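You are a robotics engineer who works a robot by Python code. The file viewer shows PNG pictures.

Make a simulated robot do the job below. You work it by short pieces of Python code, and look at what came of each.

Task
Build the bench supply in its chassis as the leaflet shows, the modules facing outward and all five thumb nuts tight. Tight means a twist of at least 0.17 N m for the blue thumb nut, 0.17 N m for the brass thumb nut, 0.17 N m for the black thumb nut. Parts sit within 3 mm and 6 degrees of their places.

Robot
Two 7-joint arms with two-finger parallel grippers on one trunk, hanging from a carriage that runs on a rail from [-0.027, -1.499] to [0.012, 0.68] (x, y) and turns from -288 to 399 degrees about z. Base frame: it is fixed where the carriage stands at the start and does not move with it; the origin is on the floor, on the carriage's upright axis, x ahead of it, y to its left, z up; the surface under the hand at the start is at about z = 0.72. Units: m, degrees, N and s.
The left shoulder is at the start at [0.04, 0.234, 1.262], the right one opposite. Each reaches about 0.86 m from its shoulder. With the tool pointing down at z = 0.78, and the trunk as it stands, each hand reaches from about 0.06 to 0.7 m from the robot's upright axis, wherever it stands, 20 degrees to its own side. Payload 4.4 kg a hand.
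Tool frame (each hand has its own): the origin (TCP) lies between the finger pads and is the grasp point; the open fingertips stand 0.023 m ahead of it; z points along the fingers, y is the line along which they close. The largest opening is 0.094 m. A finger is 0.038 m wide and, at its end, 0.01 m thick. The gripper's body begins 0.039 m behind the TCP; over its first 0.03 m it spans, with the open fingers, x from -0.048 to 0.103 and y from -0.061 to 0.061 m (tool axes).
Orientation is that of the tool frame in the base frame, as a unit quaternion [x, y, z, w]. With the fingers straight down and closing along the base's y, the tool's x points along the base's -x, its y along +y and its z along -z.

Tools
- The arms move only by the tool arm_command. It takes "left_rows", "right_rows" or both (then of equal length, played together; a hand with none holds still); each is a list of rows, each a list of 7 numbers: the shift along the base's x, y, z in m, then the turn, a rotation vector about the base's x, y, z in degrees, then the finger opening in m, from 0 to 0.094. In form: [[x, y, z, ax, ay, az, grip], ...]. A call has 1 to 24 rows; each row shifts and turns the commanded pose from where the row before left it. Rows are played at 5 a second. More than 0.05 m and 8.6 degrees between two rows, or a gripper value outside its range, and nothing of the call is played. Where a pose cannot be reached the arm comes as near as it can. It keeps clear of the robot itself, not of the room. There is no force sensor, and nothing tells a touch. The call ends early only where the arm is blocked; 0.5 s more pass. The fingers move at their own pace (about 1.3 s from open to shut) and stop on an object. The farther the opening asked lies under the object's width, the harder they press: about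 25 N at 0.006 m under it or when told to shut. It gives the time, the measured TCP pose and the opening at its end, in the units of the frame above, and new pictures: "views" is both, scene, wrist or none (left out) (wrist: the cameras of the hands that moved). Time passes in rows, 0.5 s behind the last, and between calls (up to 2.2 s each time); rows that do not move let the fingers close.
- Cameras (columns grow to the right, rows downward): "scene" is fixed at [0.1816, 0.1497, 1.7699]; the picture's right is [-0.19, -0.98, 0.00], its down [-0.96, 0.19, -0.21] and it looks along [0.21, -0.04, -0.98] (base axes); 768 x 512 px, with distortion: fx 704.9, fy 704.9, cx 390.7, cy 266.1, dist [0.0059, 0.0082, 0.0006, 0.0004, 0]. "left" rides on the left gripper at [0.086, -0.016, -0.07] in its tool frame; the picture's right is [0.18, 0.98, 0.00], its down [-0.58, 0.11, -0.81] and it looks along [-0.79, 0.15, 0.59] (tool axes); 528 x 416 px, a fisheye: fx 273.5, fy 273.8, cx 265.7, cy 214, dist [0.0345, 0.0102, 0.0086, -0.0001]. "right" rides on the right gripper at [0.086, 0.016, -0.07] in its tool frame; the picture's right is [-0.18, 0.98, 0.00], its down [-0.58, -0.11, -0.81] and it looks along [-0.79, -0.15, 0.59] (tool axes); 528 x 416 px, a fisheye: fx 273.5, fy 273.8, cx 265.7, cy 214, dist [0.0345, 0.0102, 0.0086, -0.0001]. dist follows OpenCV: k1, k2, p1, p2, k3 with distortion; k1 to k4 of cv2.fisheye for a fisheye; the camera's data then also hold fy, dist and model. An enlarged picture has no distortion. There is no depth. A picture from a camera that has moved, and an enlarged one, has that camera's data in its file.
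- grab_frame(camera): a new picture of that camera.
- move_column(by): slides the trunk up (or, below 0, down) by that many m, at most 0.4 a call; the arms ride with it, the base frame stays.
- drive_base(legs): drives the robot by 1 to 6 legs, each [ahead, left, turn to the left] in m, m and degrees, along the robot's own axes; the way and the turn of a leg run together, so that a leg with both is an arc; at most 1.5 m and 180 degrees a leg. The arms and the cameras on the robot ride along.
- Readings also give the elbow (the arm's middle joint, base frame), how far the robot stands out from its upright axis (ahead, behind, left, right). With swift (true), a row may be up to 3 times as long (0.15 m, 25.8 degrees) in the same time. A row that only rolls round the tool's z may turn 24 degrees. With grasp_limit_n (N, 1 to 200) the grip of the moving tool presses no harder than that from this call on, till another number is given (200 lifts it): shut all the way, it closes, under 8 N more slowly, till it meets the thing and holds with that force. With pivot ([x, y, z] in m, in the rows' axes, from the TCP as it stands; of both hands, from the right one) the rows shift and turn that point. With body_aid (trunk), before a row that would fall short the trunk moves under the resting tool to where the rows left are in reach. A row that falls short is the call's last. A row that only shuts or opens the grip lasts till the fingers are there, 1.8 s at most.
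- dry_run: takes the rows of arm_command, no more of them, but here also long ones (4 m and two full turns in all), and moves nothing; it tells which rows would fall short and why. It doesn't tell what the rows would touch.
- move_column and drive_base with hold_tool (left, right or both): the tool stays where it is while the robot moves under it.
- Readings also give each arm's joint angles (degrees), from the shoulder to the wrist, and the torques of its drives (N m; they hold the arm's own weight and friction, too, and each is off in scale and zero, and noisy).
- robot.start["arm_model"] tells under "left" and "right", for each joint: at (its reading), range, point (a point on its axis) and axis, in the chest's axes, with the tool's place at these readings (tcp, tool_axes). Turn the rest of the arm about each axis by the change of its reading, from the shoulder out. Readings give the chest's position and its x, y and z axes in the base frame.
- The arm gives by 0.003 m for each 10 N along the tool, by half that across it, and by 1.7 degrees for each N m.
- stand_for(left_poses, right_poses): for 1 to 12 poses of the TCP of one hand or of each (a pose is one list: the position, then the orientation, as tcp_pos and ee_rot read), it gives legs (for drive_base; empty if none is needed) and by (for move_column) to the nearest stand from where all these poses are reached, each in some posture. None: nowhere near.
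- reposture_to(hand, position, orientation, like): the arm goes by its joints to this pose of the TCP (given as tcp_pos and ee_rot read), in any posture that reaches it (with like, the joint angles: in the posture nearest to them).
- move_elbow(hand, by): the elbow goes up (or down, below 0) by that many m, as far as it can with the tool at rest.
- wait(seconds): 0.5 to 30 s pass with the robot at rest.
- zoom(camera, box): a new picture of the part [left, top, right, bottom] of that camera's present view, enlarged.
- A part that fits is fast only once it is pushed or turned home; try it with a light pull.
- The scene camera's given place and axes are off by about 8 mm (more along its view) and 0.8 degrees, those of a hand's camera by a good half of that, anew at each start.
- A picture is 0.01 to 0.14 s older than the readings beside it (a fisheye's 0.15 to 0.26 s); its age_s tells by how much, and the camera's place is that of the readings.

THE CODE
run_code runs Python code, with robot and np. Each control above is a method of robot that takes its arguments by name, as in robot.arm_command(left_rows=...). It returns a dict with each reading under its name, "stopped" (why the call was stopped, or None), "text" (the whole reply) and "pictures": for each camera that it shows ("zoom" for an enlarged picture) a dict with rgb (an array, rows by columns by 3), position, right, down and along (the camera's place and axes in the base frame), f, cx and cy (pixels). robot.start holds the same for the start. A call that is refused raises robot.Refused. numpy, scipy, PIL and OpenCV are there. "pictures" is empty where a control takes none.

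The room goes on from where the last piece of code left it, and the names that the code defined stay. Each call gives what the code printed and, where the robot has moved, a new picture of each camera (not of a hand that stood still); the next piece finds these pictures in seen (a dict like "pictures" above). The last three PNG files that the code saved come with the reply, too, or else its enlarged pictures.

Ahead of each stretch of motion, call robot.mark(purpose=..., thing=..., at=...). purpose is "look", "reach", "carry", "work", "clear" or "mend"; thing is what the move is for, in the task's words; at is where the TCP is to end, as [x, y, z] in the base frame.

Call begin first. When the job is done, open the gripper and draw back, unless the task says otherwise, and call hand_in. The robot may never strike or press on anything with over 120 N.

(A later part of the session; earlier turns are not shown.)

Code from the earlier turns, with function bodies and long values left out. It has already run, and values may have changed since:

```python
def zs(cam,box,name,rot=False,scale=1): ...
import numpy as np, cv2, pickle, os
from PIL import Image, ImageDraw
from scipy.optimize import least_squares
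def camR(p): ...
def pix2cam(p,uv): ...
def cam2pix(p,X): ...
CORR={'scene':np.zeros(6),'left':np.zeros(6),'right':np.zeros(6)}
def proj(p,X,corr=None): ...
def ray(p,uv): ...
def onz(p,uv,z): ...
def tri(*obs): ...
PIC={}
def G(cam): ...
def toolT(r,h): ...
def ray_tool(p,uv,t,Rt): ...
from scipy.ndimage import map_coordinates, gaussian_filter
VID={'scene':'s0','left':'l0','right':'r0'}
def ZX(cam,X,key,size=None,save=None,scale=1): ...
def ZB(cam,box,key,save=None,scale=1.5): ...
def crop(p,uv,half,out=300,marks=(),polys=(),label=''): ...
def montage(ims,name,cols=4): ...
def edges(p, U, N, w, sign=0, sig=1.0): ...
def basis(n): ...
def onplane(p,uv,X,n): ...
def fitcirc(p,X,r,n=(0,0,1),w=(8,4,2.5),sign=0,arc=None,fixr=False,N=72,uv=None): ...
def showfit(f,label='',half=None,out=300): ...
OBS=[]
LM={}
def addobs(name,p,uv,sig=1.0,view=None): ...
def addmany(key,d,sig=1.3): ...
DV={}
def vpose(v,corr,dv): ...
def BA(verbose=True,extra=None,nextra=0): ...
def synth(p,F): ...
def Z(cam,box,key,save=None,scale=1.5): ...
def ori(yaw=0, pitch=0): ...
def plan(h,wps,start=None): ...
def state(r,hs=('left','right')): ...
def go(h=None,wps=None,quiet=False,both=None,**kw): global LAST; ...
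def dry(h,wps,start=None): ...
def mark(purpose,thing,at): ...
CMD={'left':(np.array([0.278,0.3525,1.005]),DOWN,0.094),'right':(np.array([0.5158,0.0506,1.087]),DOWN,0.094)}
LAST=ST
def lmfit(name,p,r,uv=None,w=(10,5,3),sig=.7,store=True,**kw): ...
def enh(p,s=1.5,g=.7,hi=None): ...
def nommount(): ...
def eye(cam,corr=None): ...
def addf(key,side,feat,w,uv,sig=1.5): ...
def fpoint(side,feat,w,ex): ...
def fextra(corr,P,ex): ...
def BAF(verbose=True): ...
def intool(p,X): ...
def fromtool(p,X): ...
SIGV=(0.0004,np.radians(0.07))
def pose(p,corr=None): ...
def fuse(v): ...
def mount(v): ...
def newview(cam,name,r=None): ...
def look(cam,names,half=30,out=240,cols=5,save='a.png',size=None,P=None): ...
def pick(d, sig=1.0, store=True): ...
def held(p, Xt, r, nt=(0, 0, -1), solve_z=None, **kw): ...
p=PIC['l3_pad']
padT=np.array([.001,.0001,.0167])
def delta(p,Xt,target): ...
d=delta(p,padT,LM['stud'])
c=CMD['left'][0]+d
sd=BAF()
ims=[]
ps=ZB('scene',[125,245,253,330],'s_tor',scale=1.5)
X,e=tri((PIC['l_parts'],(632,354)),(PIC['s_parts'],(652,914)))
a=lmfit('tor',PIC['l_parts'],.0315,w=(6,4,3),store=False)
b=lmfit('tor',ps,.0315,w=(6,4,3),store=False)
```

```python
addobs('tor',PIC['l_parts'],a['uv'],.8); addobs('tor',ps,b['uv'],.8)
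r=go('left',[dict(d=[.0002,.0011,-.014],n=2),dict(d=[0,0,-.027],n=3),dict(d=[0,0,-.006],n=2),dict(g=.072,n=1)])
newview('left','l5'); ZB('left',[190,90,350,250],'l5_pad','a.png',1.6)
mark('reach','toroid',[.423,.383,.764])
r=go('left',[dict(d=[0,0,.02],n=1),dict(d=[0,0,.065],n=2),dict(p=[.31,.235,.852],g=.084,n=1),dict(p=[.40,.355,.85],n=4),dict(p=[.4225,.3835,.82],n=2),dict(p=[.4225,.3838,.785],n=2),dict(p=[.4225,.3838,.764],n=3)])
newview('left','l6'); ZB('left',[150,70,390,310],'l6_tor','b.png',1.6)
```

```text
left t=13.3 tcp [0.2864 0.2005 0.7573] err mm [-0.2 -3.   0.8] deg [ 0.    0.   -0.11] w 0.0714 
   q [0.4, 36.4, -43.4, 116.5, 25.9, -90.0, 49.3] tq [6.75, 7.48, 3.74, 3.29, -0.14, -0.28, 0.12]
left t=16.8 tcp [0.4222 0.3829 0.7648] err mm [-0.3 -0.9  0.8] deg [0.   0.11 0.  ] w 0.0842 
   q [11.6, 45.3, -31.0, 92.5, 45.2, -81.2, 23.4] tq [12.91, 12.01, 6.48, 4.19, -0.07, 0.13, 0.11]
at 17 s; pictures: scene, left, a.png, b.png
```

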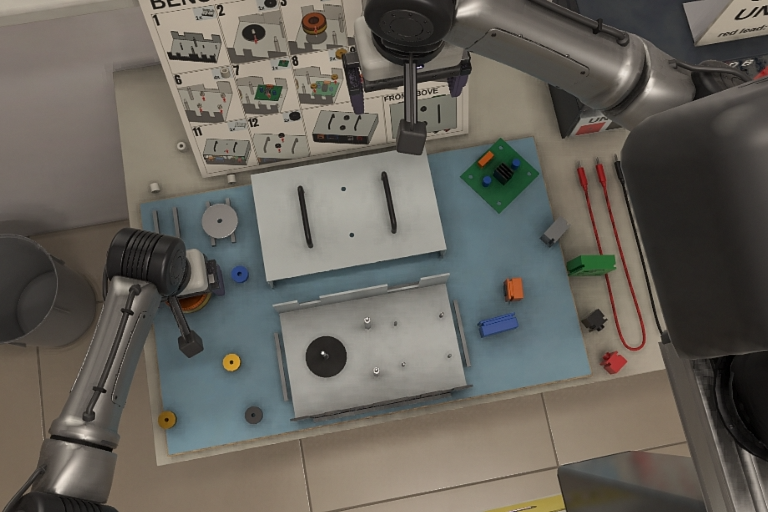

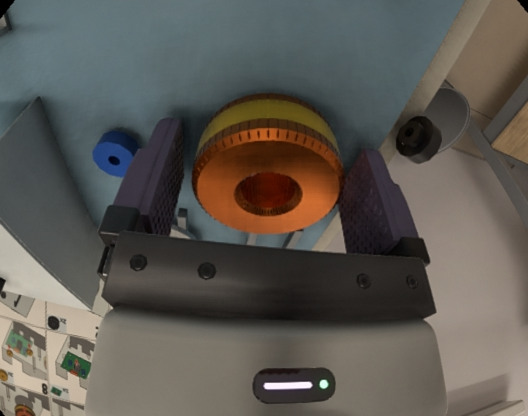

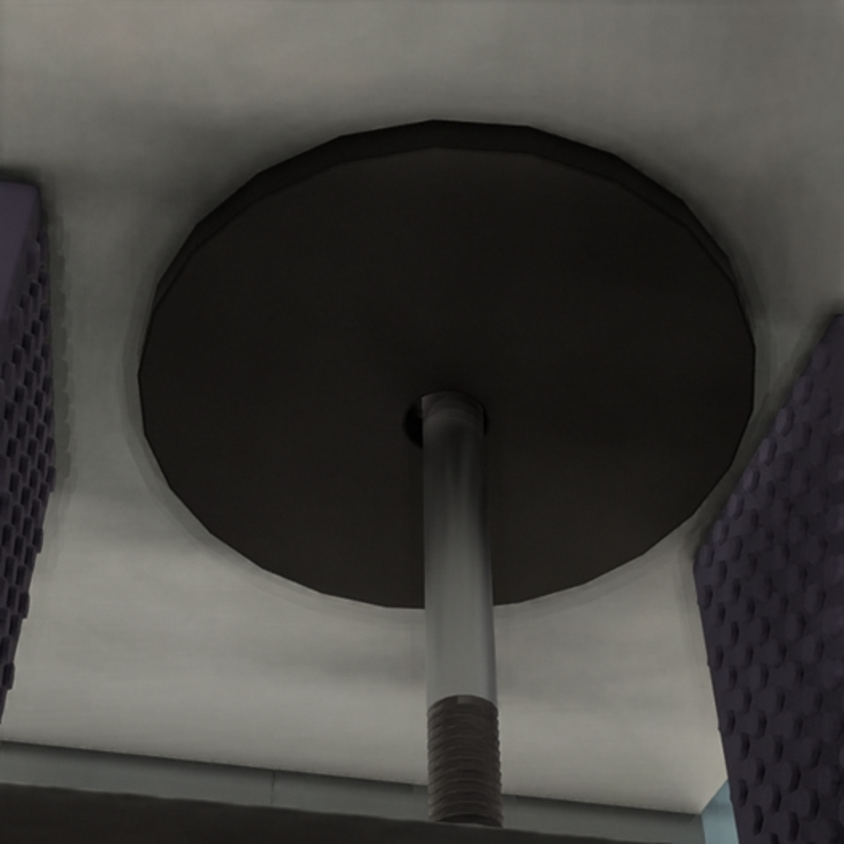

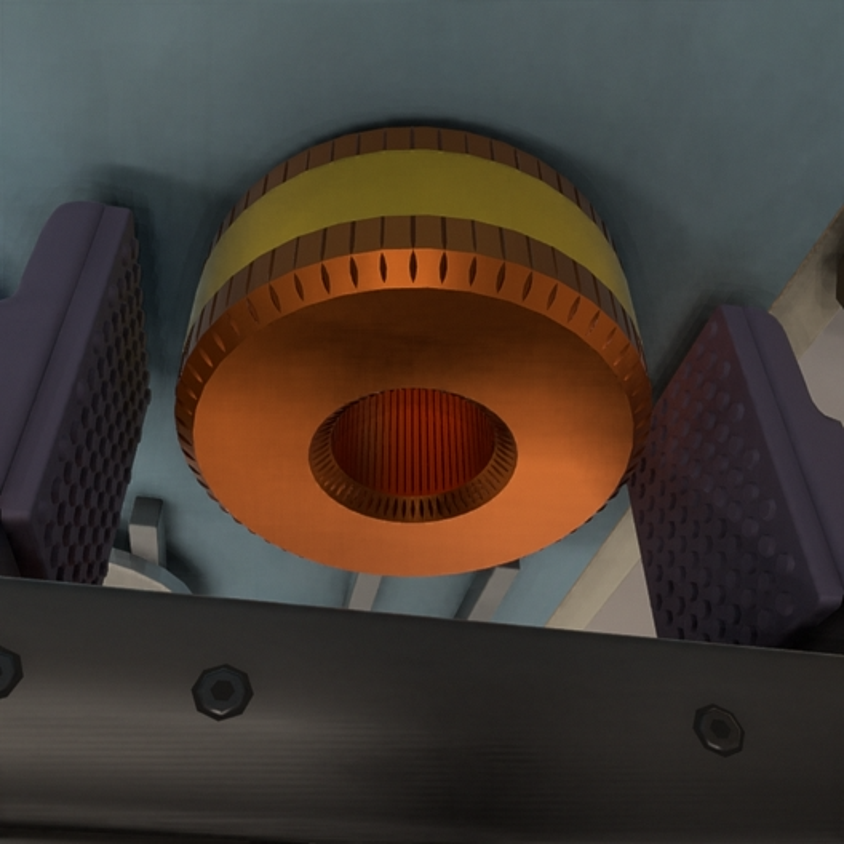

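```python
ims=[]
p=PIC['l6_tor']; lmfit('tor',p,.031,w=(14,6,3),sig=1)
q=ZB('left',[75,110,163,198],'l6_blue','b.png',1.6); lmfit('blue',q,.0033,w=(20,10,4,3))
q=ZB('left',[375,95,463,183],'l6_bk2','c.png',1.6)
addobs('blue',PIC['s_tor'],fitcirc(PIC['s_tor'],LM['blue'],.0033,w=(5,3))['uv'],.7)
sd=BAF(); montage(ims,'a.png')
print(LM['tor'],LM['blue'],intool(p,LM['tor']),DV['l6'])
f=held(PIC['l5_pad'],[0,.002,.0195],.0297,w=(25,12,6,3),solve_z=.0298); print('pad in tool at release',f['t'])
```

```text
tor l6 [0.424  0.3826 0.762 ] d 63.13 res 0.032
blue l6 [0.4311 0.3034 0.7432] d 6.81 res 0.005
scene mm [3.1632 2.4492 8.8227] deg [0.2284 1.042  0.27  ] sd [2.15 2.41 1.71] [0.13 0.12 0.07]
left mm [-1.2071  1.138  -5.9306] deg [-0.2726 -0.0115 -0.095 ] sd [0.25 0.44 1.12] [0.09 0.09 0.06]
right mm [-0.3804  1.6585  6.3084] deg [-0.0082 -0.005   0.2307] sd [1.51 1.5  1.66] [0.22 0.14 0.14]
rms 0.543094472737111 bad [('matRL', 'l1', np.float64(1.7)), ('barLi', 'l0', np.float64(1.5)), ('lidFL', 's0', np.float64(1.3)), ('flRR', 'l0', np.float64(1.3)), ('gyRi', 'l0', np.float64(1.2)), ('sp4', 's0', np.float64(1.2))] ex [ 0.0002 -0.0001 -0.      0.0004  0.0006  0.0001  0.0019 -0.0006 -0.0067]
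[0.4223 0.3826 0.7625] [0.4297 0.3044 0.7438] [-0.0007 -0.0006  0.0017] [ 0.      0.0003 -0.0003  0.0001  0.0004  0.0001]
pad in tool at release [0.0008 0.0027 0.0205]
at 17 s; pictures: b.png, c.png, a.png
```

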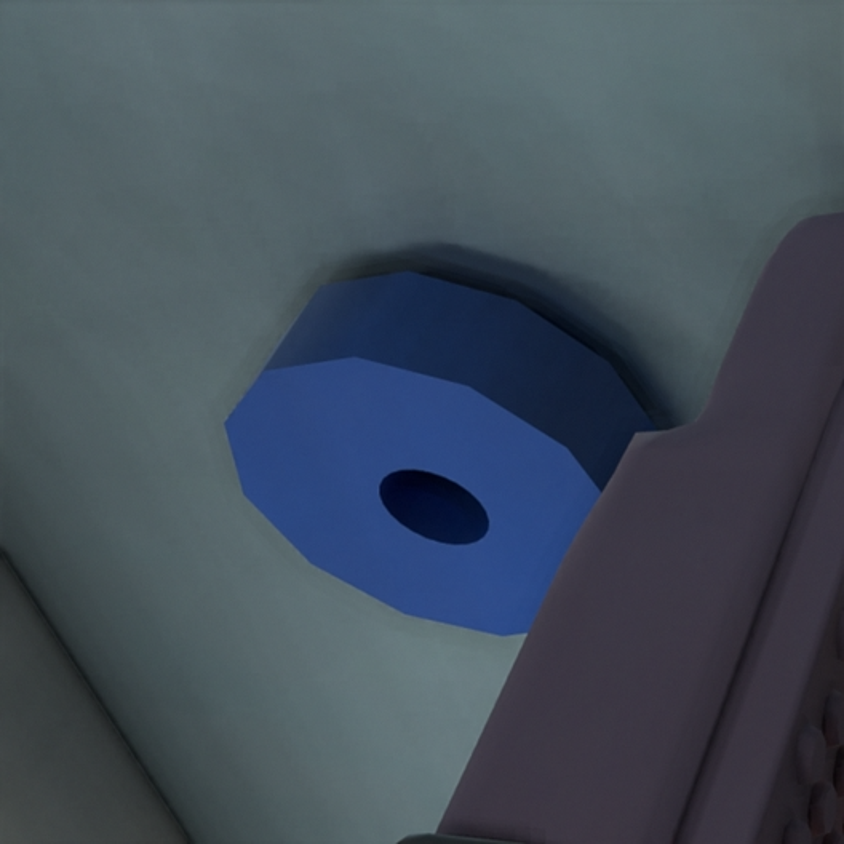

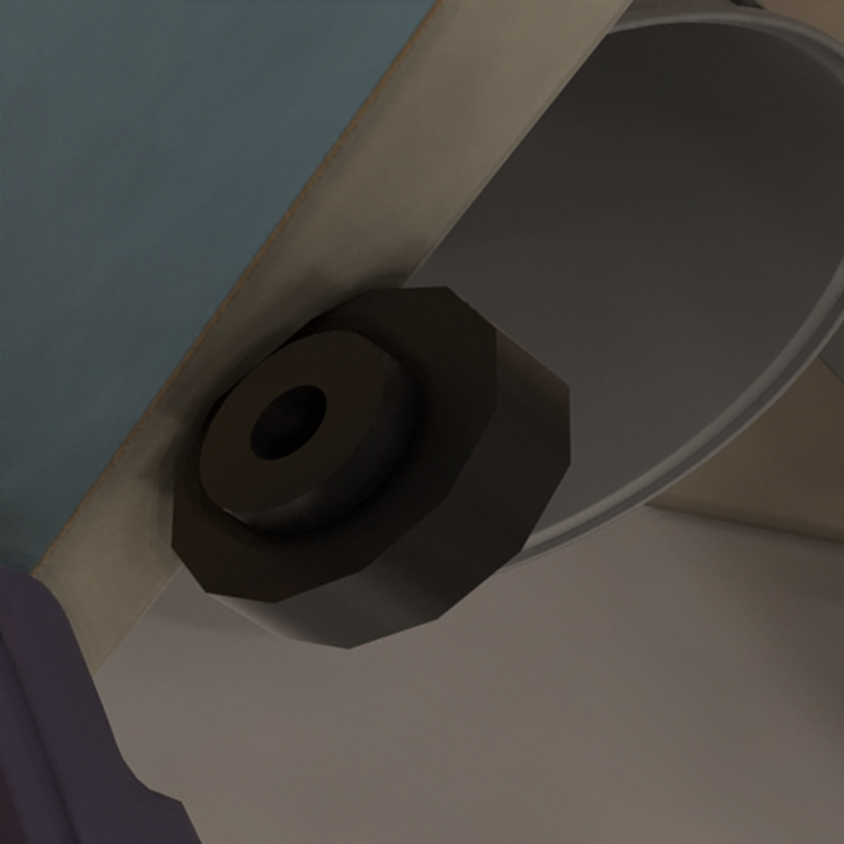

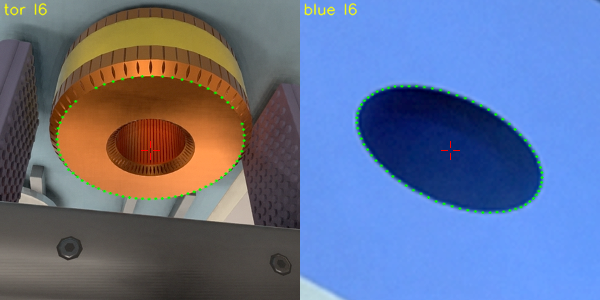

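```python
TIP=.0245
r=go('left',[dict(g=.060,n=1)])
mark('carry','toroid',[.286,.204,.774])
r=go('left',[dict(d=[0,0,.015],n=2),dict(p=[.415,.372,.825],n=2),dict(p=[.385,.335,.852],n=2),dict(p=[.305,.228,.856],n=5),dict(p=[.2853,.2040,.845],n=2),dict(p=[.2853,.2040,.80],n=4),dict(p=[.2853,.2040,.782],n=3)])
newview('left','l7'); ZB('left',[170,100,370,300],'l7_tor','a.png',1.6)
```

```text
left t=18.8 tcp [0.422  0.383  0.7648] err mm [-0.5 -0.8  0.8] deg [0.   0.11 0.  ] w 0.0676 
   q [11.6, 45.3, -31.0, 92.5, 45.2, -81.2, 23.4] tq [12.46, 11.56, 6.95, 4.23, -0.19, 0.25, 0.19]
left t=23.2 tcp [0.2854 0.2037 0.7813] err mm [ 0.1 -0.3 -0.7] deg [ 0.11  0.23 -0.11] w 0.0676 
   q [0.9, 37.9, -42.7, 120.7, 27.7, -93.3, 50.8] tq [9.22, 6.6, 5.06, 7.27, -0.01, 0.17, 0.05]
at 23 s; pictures: scene, left, a.png
```

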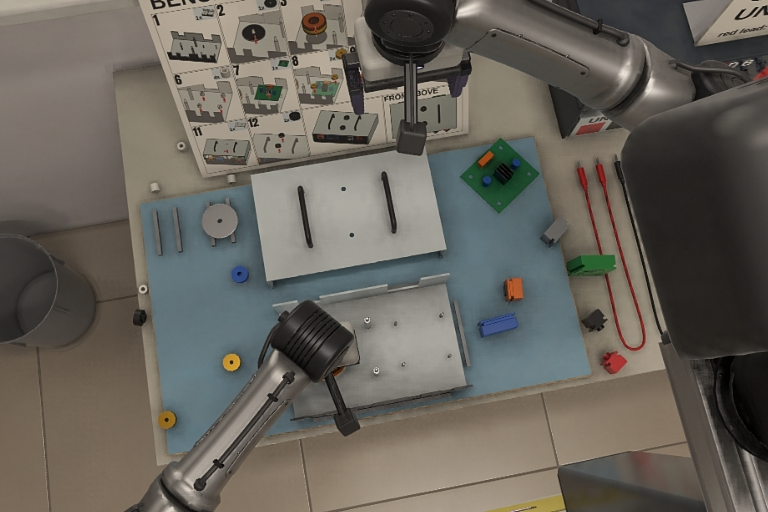

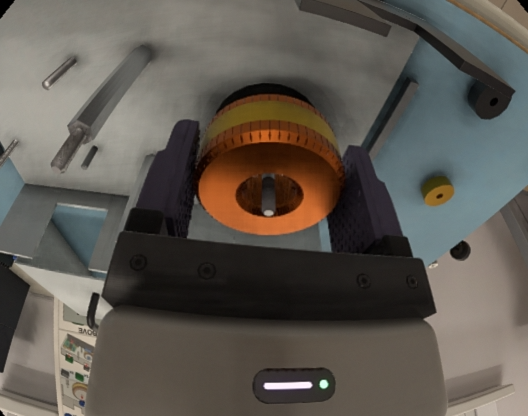

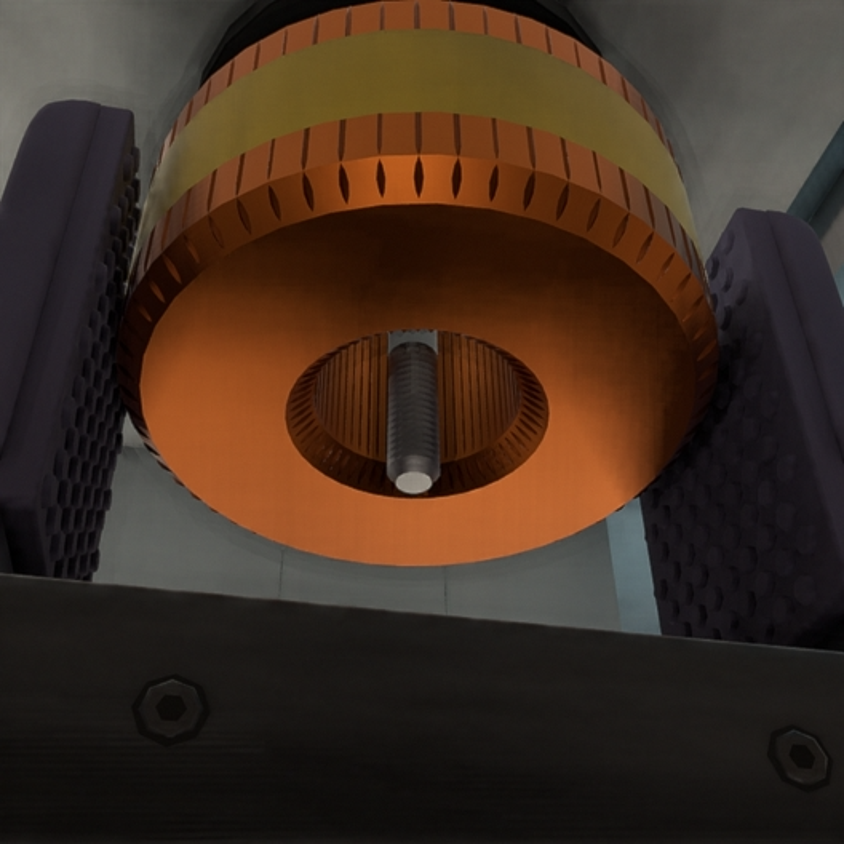

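```python
RAD={'stud':.002,'post1':.0015,'post2':.0015,'s_rl':.0015,'s_fr':.0015,'br1':.00285,'br2':.00285,'bk1':.00285,'blue':.00335,'disc':.0266,'sp1':.0064,'sp4':.0064}
def template_find(p,X,r,n=(0,0,1),S=30):
    # coarse search for a circle by its edge strength
    a,b,n=basis(n); th=np.radians(np.arange(0,360,7.5)); D=np.outer(np.cos(th),a)+np.outer(np.sin(th),b); T=np.cross(n,D)
    U=proj(p,X+r*D); Tp=proj(p,X+r*D+1e-5*T)-U; Nn=np.c_[Tp[:,1],-Tp[:,0]]; Nn/=np.linalg.norm(Nn,axis=1)[:,None]
    if '_g' not in p:
        s=np.stack([gaussian_filter(p['rgb'][...,c].astype(float),1.3) for c in range(3)],-1); s=np.sqrt(s+4)
        p['_g']=(np.gradient(s,axis=1),np.gradient(s,axis=0))
    gx,gy=p['_g']; H,W=gx.shape[:2]; o=np.arange(-S,S+1); ox,oy=np.meshgrid(o,o)
    sc=0
    for u,nn in zip(U,Nn):
        x=np.clip(np.round(u[0]+ox).astype(int),0,W-1);y=np.clip(np.round(u[1]+oy).astype(int),0,H-1)
        sc=sc+np.sqrt(np.linalg.norm(gx[y,x]*nn[0]+gy[y,x]*nn[1],axis=-1))
    i=np.unravel_index(sc.argmax(),sc.shape); return proj(p,X)[0]+[ox[i],oy[i]]
def auto(cam,names,save='b.png',sig=.8,S=28):
    ims=[]
    for n in names:
        p=ZX(cam,LM[n],VID[cam]+'_'+n,size=None if RAD[n]<.01 else 150); uv=template_find(p,LM[n],RAD[n],S=S)
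        f=fitcirc(p,LM[n],RAD[n],uv=uv,w=(3,2.5)); addobs(n,p,f['uv'],sig); ims.append(showfit(f,n,out=200)); print(n,'d',round(f['r']*2000,2),'res',round(f['res'],3),'off px',(f['uv']-proj(p,LM[n])[0]).round(1))
    if save: montage(ims,save,6)
    return ims
def locate(v,verbose=True):
    ob=[o for o in OBS if o[1]==v and o[0] in LM]; P=np.array([LM[o[0]] for o in ob]); D=np.array([o[2] for o in ob]); sg=np.array([o[3] for o in ob])
    def f(x):
        c,R=vpose(v,CORR,x/1000); d=(P-c)@R; L=np.linalg.norm(d,axis=1)[:,None]
        return np.r_[((d/L-D)/np.hypot(sg[:,None],.0001/L)).ravel(),x/1000/np.repeat(SIGV,3)]
    s=least_squares(f,np.zeros(6),loss='soft_l1',f_scale=2); DV[v]=s.x/1000
    if verbose: print('locate',v,DV[v][:3]*1000,np.degrees(DV[v][3:]),'res',np.linalg.norm(s.fun[:-6].reshape(-1,3),axis=1).round(1))
ims=auto('left',['stud','post2','s_rl','br1','bk1'],None); locate('l7')
p=PIC['l7_tor']; f=held(p,[0,0,.0017],.031,w=(14,6,3),solve_z=.031); ims.append(showfit(f,out=200)); montage(ims,'b.png',6)
print(f['t'],f['X'],'stud',LM['stud'],'tcp',fromtool(p,[0,0,0]),CMD['left'][0])
```

```text
stud d 3.91 res 0.004 off px [ 3.1 -5.7]
post2 d 2.9 res 0.035 off px [ 30.4 -22.6]
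s_rl d 3.0 res 0.014 off px [ 6.6 -1.3]
br1 d 5.61 res 0.009 off px [-4.5 -1.7]
bk1 d 5.65 res 0.007 off px [-7.1  2.4]
locate l7 [-0.5479 -0.5124  1.2839] [ 0.0695  0.0427 -0.0427] res [ 1.3 10.7  1.8  0.1  0.4]
[-0.001   0.0001  0.0014] [0.2856 0.2034 0.7818] stud [0.2861 0.2032 0.7899] tcp [0.2846 0.2033 0.7832] [0.2853 0.204  0.782 ]
at 23 s; pictures: b.png
```

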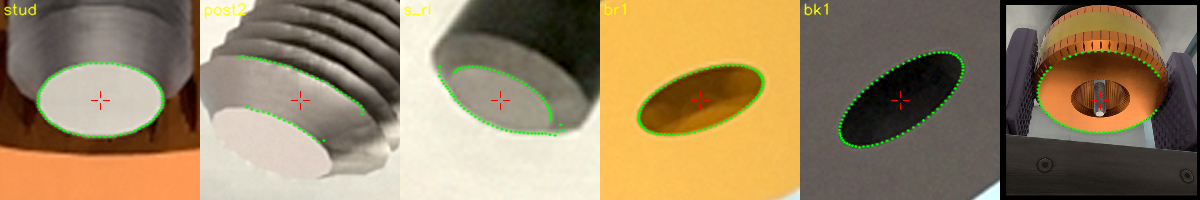

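```python
def drop(name,v): OBS[:]=[o for o in OBS if not(o[0]==name and o[1]==v)]
drop('post2','l7'); locate('l7')
f=held(p,[0,0,.0017],.031,w=(14,6,3),solve_z=.031); print(f['t'],f['X'])
d=LM['stud']-f['X']; d[2]=.7715-f['X'][2]; print(d)
assert np.abs(d[:2]).max()<.003
r=go('left',[dict(d=[d[0],d[1]+.0003,d[2]*.6],n=1),dict(d=[0,0,d[2]*.4-.0008],n=2),dict(g=.080,n=1)])
newview('left','l8'); ZB('left',[170,100,370,300],'l8_tor','a.png',1.6)
mark('reach','metal disc',[.516,.321,.760])
r=go('left',[dict(d=[0,0,.02],n=1),dict(d=[0,0,.05],n=2),dict(p=[.32,.245,.852],g=.066,n=2),dict(p=[.40,.31,.855],n=3),dict(p=[.49,.328,.845],n=3),dict(p=[.516,.326,.83],n=2)])
print(LM['lidFL'],LM['lidRL'],LM['disc'])
```

```text
locate l7 [-0.5126 -0.3377  0.8711] [ 0.0018  0.0288 -0.0088] res [0.6 0.3 0.6 0.7]
[-0.001   0.0001  0.0014] [0.2857 0.2036 0.7815]
[ 0.0004 -0.0004 -0.01  ]
left t=24.5 tcp [0.2847 0.2023 0.7708] err mm [-1.  -1.6 -0.4] deg [ 0.11  0.11 -0.11] w 0.0798 
   q [0.7, 37.4, -43.2, 118.8, 26.9, -91.7, 50.2] tq [7.89, 7.04, 4.15, 5.51, 0.03, 0.03, 0.06]
left t=27.7 tcp [0.5146 0.3253 0.8282] err mm [-1.4 -0.7 -1.8] deg [ 0.11  0.11 -0.11] w 0.0656 
   q [28.0, 36.2, -34.4, 86.6, 44.2, -93.0, 24.8] tq [17.62, 8.81, 7.0, 4.56, -0.08, 0.14, 0.08]
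[0.4003 0.2618 0.79  ] [0.5599 0.2587 0.7901] [0.5162 0.3209 0.7425]
at 28 s; pictures: scene, left, a.png
```

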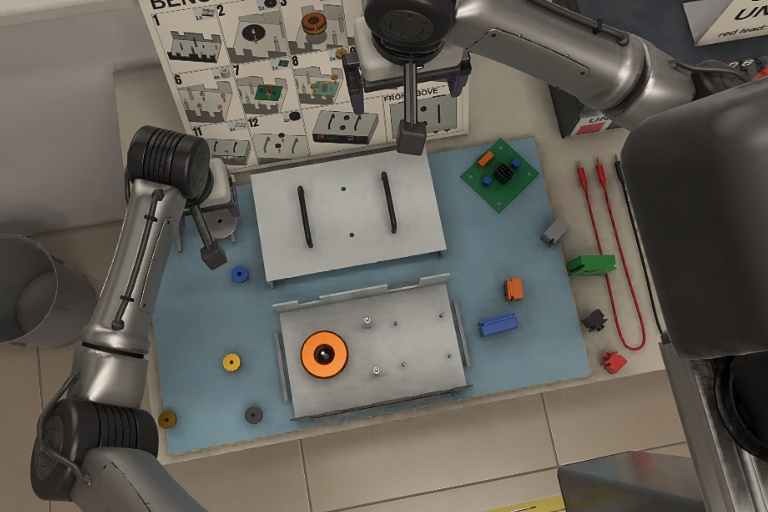

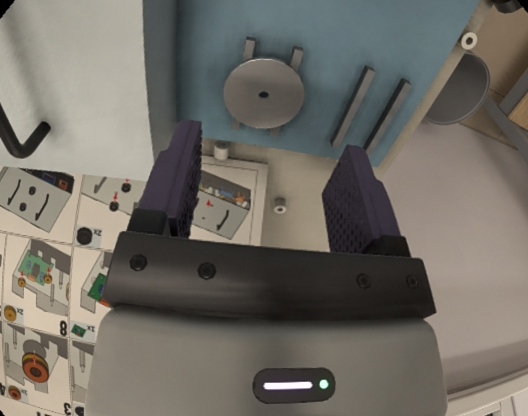

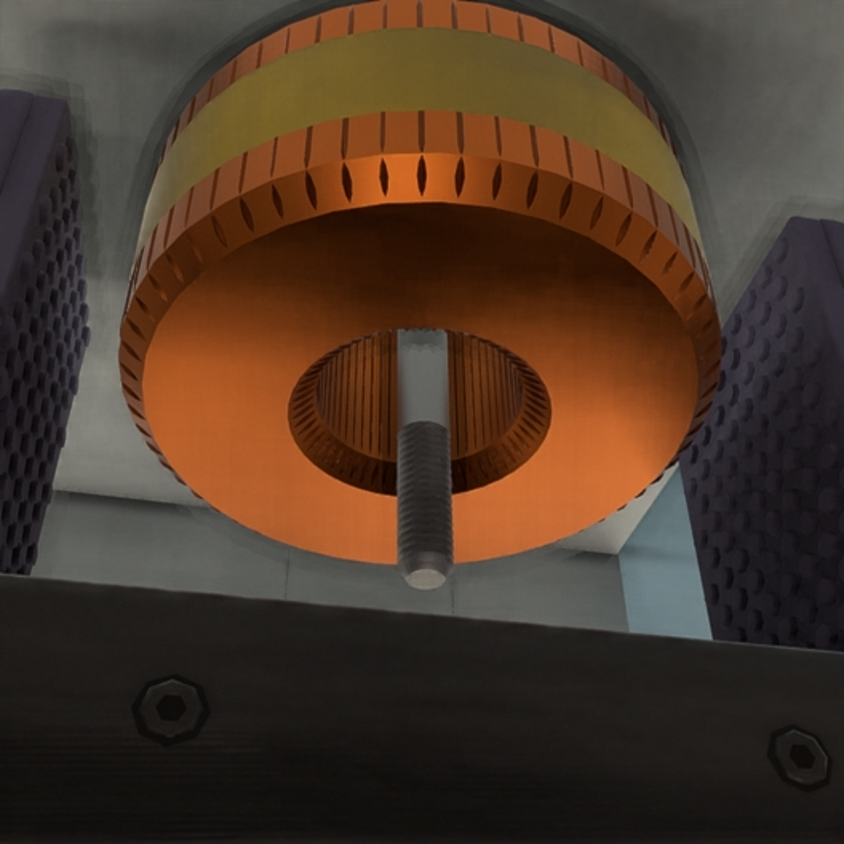

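```python
newview('left','l9')
ims=auto('left',['disc','sp1','sp4'],None,S=20); locate('l9')
p=ZX('scene',LM['stud'],'s_tor2',scale=1.5); f=fitcirc(p,[.286,.203,.7715],.031,w=(10,5,3)); print('toroid',f['X'],f['r'],LM['stud']); ims.append(showfit(f,out=200)); montage(ims,'a.png',6)
ZB('left',[180,110,268,198],'l9_sp3','b.png',2)
ZB('left',[330,120,418,208],'l9_sp2','c.png',2)
```

```text
disc d 53.29 res 0.051 off px [ 6.1 -5.8]
sp1 d 12.89 res 0.037 off px [ 8.7 -7.2]
sp4 d 12.9 res 0.02 off px [ 6.7 -6.3]
locate l9 [ 0.6816 -0.8424  0.6775] [-0.0814 -0.1035  0.0005] res [0.7 0.7 0.5]
toroid [0.2859 0.2028 0.7715] 0.03085014630726356 [0.2861 0.2032 0.7899]
at 28 s; pictures: a.png, b.png, c.png
```

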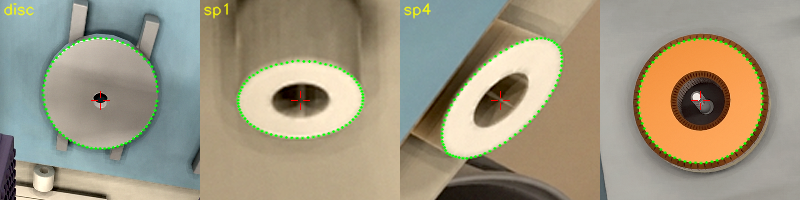

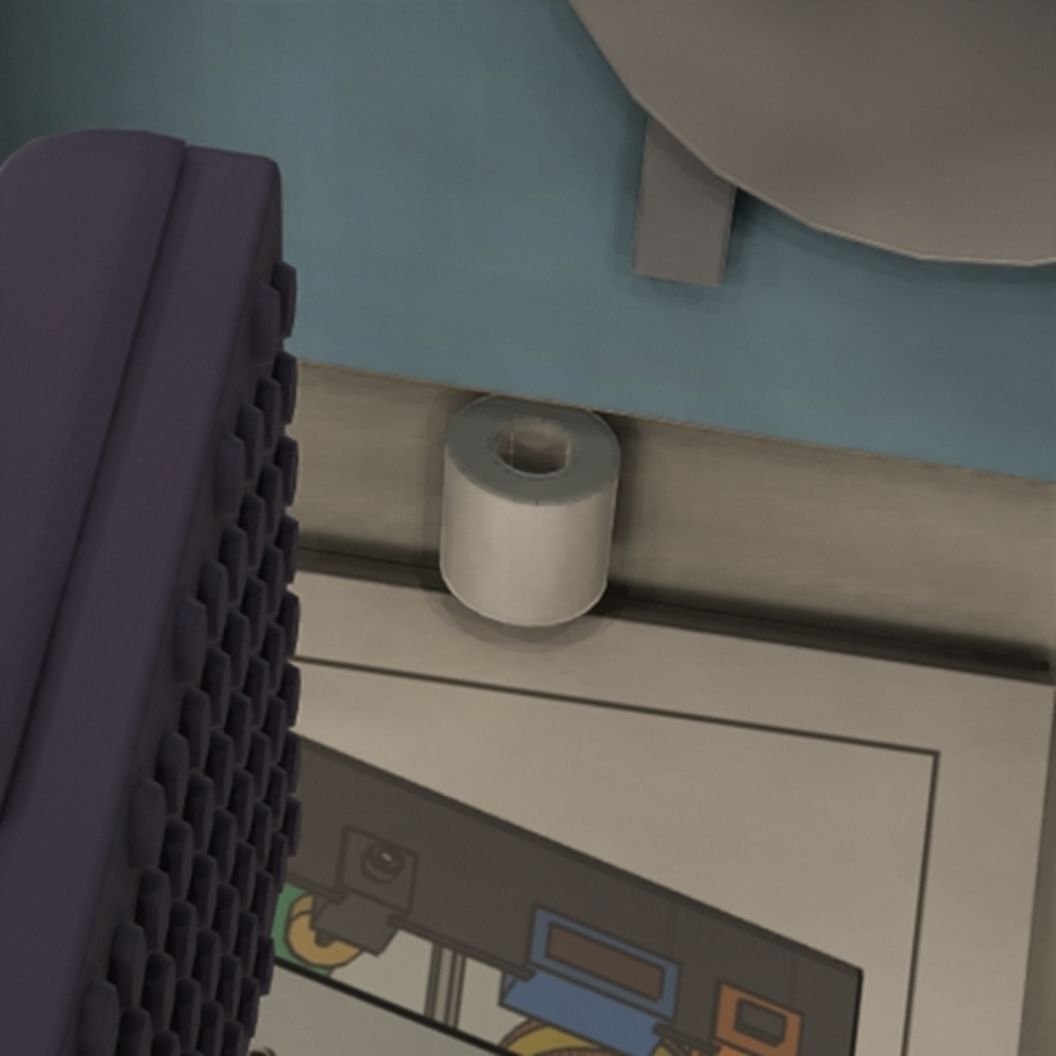

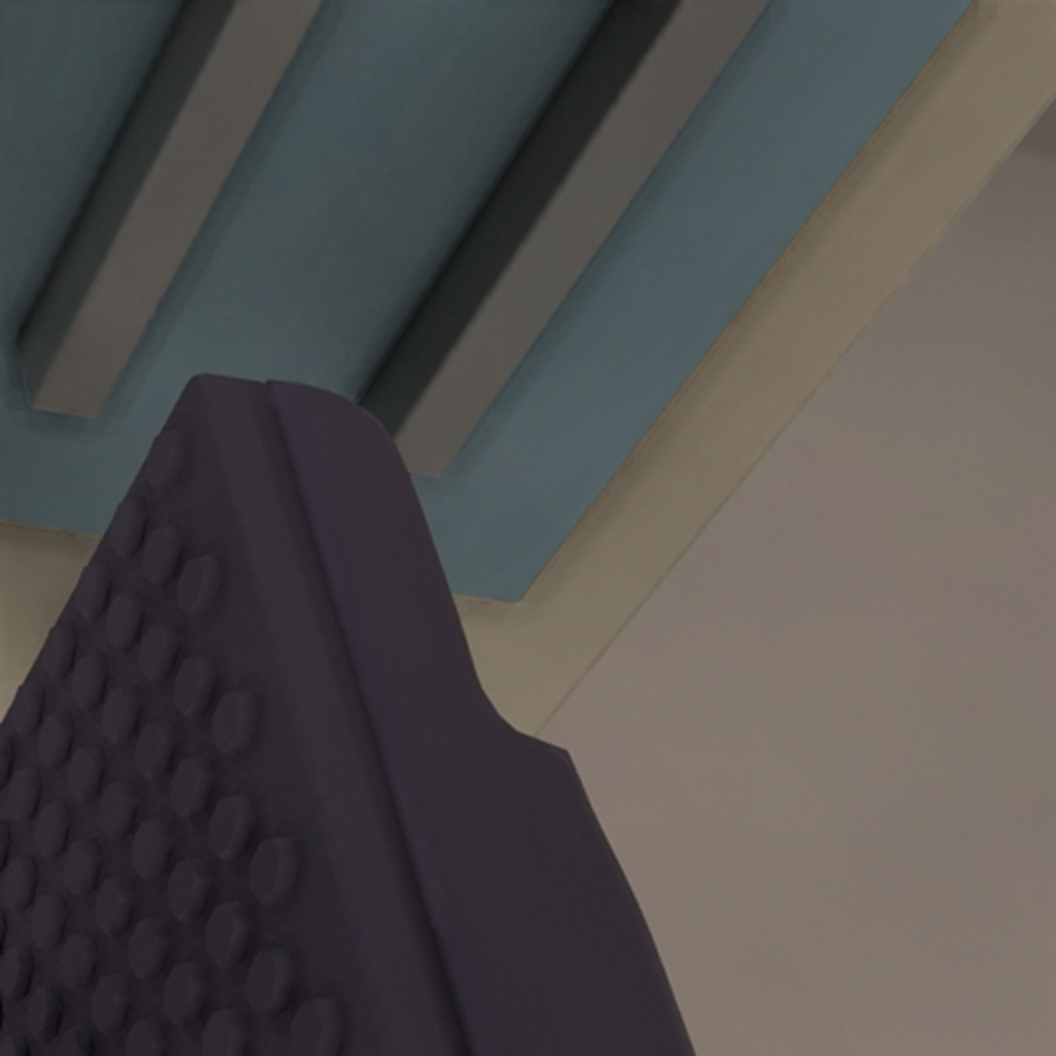

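```python
r=go('left',[dict(p=[.5155,.3218,.79],n=2),dict(p=[.5155,.3218,.770],n=2),dict(p=[.5155,.3218,.760],n=2),dict(g=.045,n=1)])
newview('left','l10'); p=ZB('left',[190,90,350,250],'l10_disc','b.png',1.6)
f=held(p,[0,0,.018],.0266,w=(20,10,5,3),solve_z=.02662); print(f['t'])
assert .05<LAST['left_width']<.056
mark('carry','metal disc',[.286,.204,.797])
r=go('left',[dict(d=[0,0,.012],n=2),dict(p=[.512,.324,.81],n=2),dict(p=[.48,.315,.85],n=2),dict(p=[.34,.235,.86],n=5),dict(p=[.302,.205,.856],n=2),dict(p=[.302,.204,.840],n=3)])
newview('left','l11'); p=ZB('left',[190,50,370,230],'l11_disc','a.png',2)
```

```text
left t=29.8 tcp [0.5156 0.3223 0.7598] err mm [ 0.1  0.5 -0.2] deg [ 0.11  0.11 -0.11] w 0.0534 
   q [26.7, 32.2, -36.4, 75.7, 40.9, -83.7, 20.9] tq [17.68, 8.12, 6.31, 4.18, 0.02, 0.03, 0.02]
[ 0.0004 -0.      0.0169]
left t=33.4 tcp [0.3016 0.2027 0.8395] err mm [-0.4 -1.3 -0.5] deg [ 0.11  0.11 -0.11] w 0.0533 
   q [5.6, 38.5, -40.4, 127.2, 33.2, -102.2, 52.9] tq [8.75, 7.03, 4.74, 5.38, -0.01, 0.13, 0.02]
at 33 s; pictures: scene, left, b.png, a.png
```

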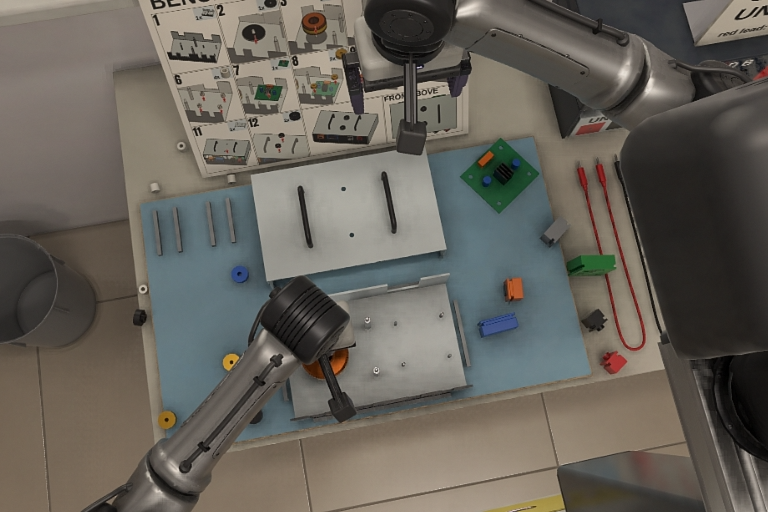

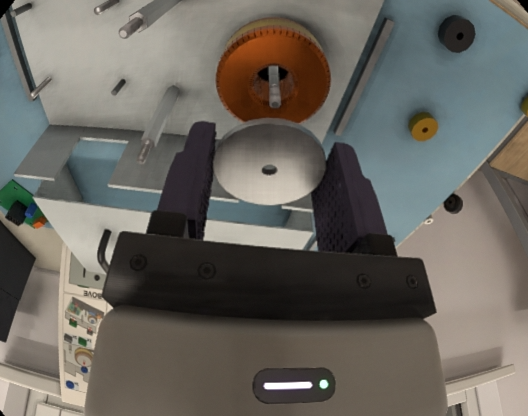

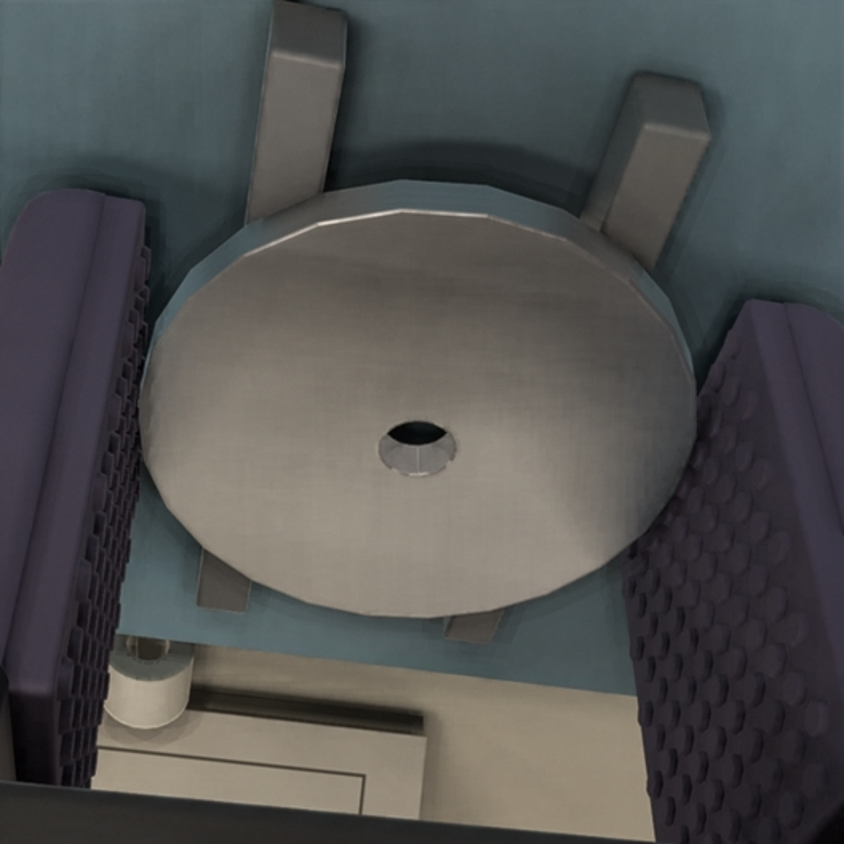

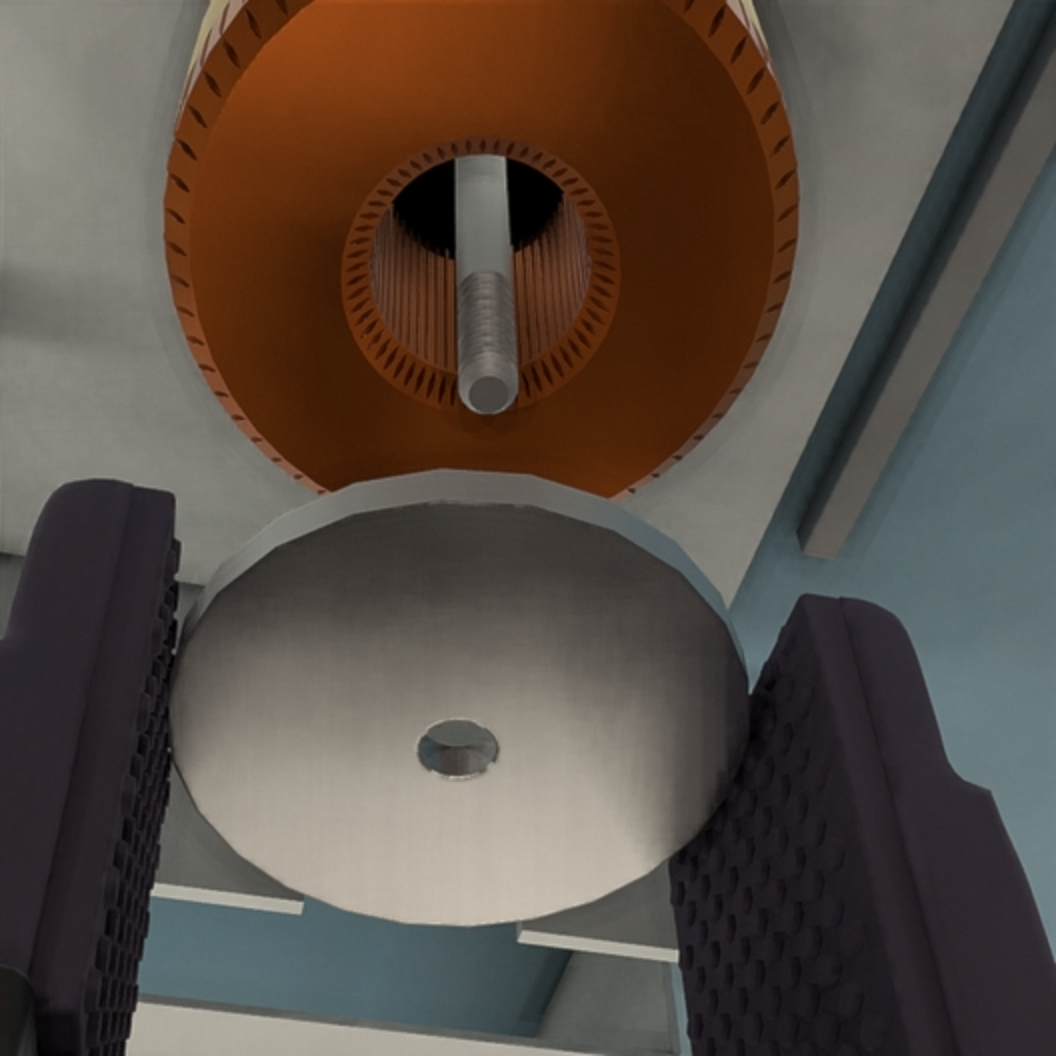

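```python
ims=auto('left',['stud','post1','post2','s_rl','br1','bk1'],None,S=16); locate('l11')
p=PIC['l11_disc']; f=held(p,[0,0,.017],.0266,w=(12,6,3),solve_z=.02662); ims.append(showfit(f,out=200)); montage(ims,'b.png',7)
discT=f['t']; print(discT,'d',LM['stud']-f['X'],'track',fromtool(p,[0,0,0])-CMD['left'][0])
```

```text
stud d 4.07 res 0.031 off px [ 4.3 -4.3]
post1 d 3.22 res 0.033 off px [ 13.6 -16.1]
post2 d 2.92 res 0.004 off px [ 7.2 -2.9]
s_rl d 3.14 res 0.037 off px [ 3.6 -1.7]
br1 d 5.66 res 0.005 off px [ 0.3 -2.5]
bk1 d 5.66 res 0.005 off px [-0.7 -0.9]
locate l11 [-0.0125 -0.4027  0.966 ] [-0.0168 -0.0186 -0.0152] res [0.6 9.4 0.9 1.7 0.3 0.1]
[0.0003 0.0001 0.017 ] d [-0.0153  0.0003 -0.0337] track [-0.0004 -0.0012  0.0006]
at 33 s; pictures: b.png
```

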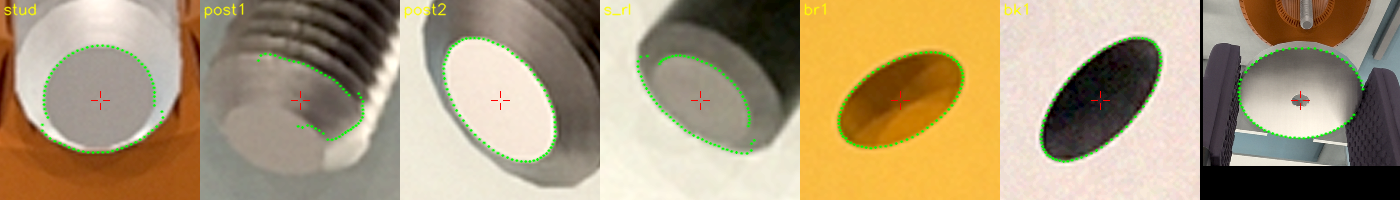

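```python
drop('post1','l11'); drop('s_rl','l11'); drop('s_rl','l7'); locate('l11')
c=np.array([.2863,.2039,.840-.0337])
r=go('left',[dict(p=c+[0,0,.018],n=2),dict(p=c+[0,0,.007],n=2),dict(p=c+[0,0,-.002],n=4)])
newview('left','l12'); p=ZB('left',[190,90,350,250],'l12_disc','a.png',1.6)
ims=auto('left',['stud','br1','bk1'],None,S=16); locate('l12')
f=held(p,discT,.0266,w=(12,6,3),solve_z=.02662); ims.append(showfit(f,out=200)); montage(ims,'b.png',7)
print(f['t'],'d',LM['stud']-f['X'],'track',fromtool(p,[0,0,0])-CMD['left'][0])
```

```text
locate l11 [ 0.0865 -0.3966  0.6577] [-0.0124  0.0072 -0.0015] res [0.3 0.4 0.4 0.4]
left t=35.3 tcp [0.2849 0.2035 0.804 ] err mm [-1.4 -0.4 -0.3] deg [ 0.11  0.11 -0.23] w 0.0533 
   q [2.0, 38.8, -42.2, 124.2, 29.4, -96.4, 52.1] tq [8.17, 6.22, 4.27, 5.71, 0.01, 0.12, 0.0]
stud d 3.92 res 0.007 off px [ 7.5 -8.3]
br1 d 5.66 res 0.006 off px [ 3.4 -2.8]
bk1 d 5.68 res 0.007 off px [ 3.6 -2.3]
locate l12 [ 0.3872 -0.4491  0.4441] [-0.0225 -0.0184 -0.0366] res [0.8 0.2 0.5]
[0.0001 0.     0.0172] d [ 0.0007 -0.0004  0.0024] track [-0.0008 -0.0004  0.0004]
at 35 s; pictures: scene, left, a.png, b.png
```

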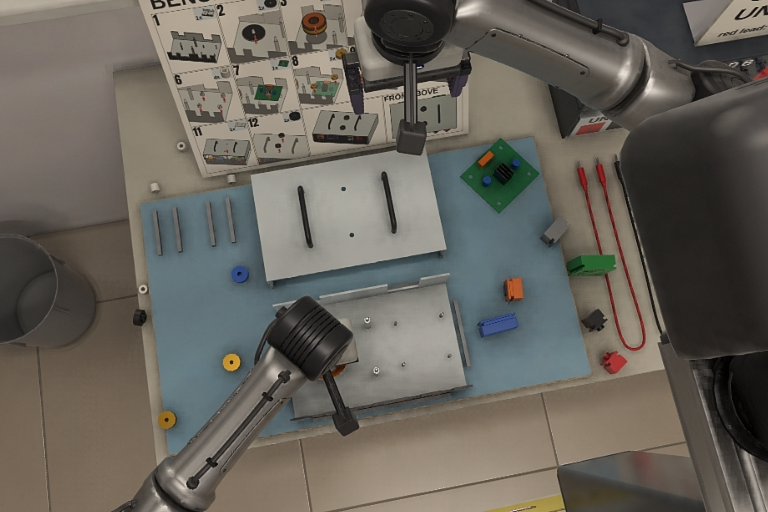

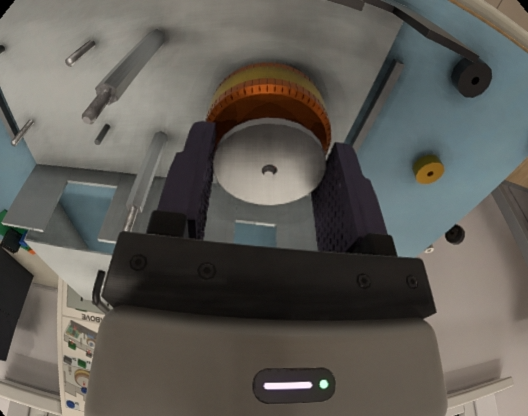

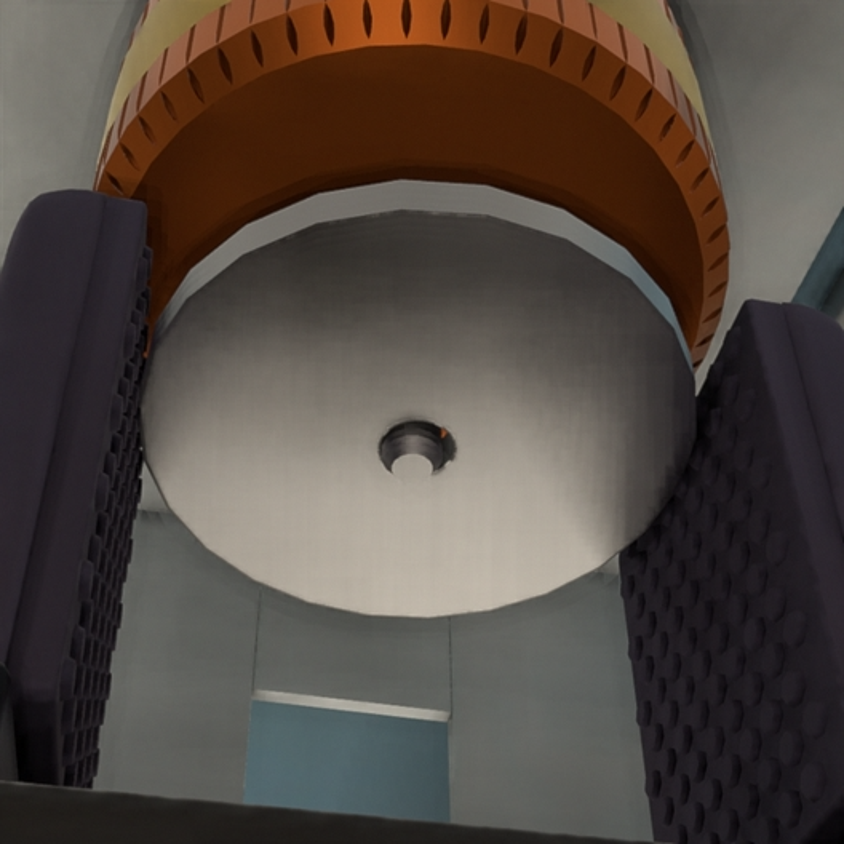

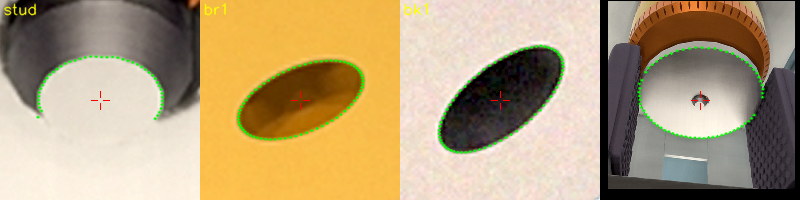

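```python
def drop_h(p,top_uv,bot_uv,z):
    A=onz(p,top_uv,z); o,d=ray(p,bot_uv); d=d[0]; s=((A-o)[:2]@d[:2])/(d[:2]@d[:2]); return A,A[2]-(o+s*d)[2]
p=PIC['l6_blue']; z=LM['blue'][2]
for t,b in [((354,357),(407,272)),((469,386),(516,298)),((569,448),(611,362))]:
    A,h=drop_h(p,t,b,z); v=A-LM['blue']; print(h,np.hypot(*v[:2]),np.degrees(np.arctan2(v[1],v[0]))%30)
def flats(p,X,r,n=(0,0,1),w=6,N=12,arc=None):
    # azimuth (deg) of a flat's normal of the N-gon
    f=fitcirc(p,X,r,n=n,w=(w,w*.7,4),N=180,arc=arc); a,b,n=basis(n); Q=onplane(p,f['E'],f['X'],n)-f['X']; x,y=Q@a,Q@b
    def res(v):
        th=np.arctan2(y-v[1]/1000,x-v[0]/1000)-v[3]; th=(th+np.pi/N)%(2*np.pi/N)-np.pi/N
        return (np.hypot(y-v[1]/1000,x-v[0]/1000)*np.cos(th)*1000-v[2])
    s=min((least_squares(res,[0,0,f['r']*990,t],loss='cauchy',f_scale=.05) for t in np.arange(4)*np.pi/2/N),key=lambda s:s.cost)
    f['X']=f['X']+(a*s.x[0]+b*s.x[1])/1000; f['uv']=proj(p,f['X'])[0]; f['ap']=s.x[2]/1000; f['az']=(np.degrees(s.x[3])+180/N)%(360/N)-180/N; f['res']=np.median(abs(s.fun)); return f
ims=[]
for n,k,r in [('blue','s_tor',.0122),('br1','s1_nuts',.0135),('br2','s1_nuts',.0135),('bk1','s1_nuts',.0135)]:
    f=flats(PIC[k],LM[n],r); print(n,f['X'],f['ap'],f['az'],f['res']); ims.append(showfit(f,n))
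montage(ims,'a.png')
print(robot.dry_run(left_rows=[[0,0,0.0,0,0,115,.053]]+[[0,0,0,0,0,-110,.053]]*3)['text'])
```

```text
0.008898911378928953 0.012480914771943805 5.362950594033947
0.009137098291614021 0.01254987080878204 4.924197383481157
0.009018546961235718 0.012628004157226567 4.765648252983937
blue [0.4297 0.3044 0.7438] 0.012063300770212386 -9.901221133021807 0.01476304258851524
br1 [0.3046 0.3361 0.7427] 0.012092588730522935 13.702948307681293 0.008209219303583204
br2 [0.2436 0.4373 0.7429] 0.01207186951280694 14.301981671224297 0.013687998844895688
bk1 [0.2251 0.317  0.7424] 0.012706656560969722 -13.455649243189196 0.15853863169820492
every row is in reach
at 35 s; pictures: scene, a.png
```

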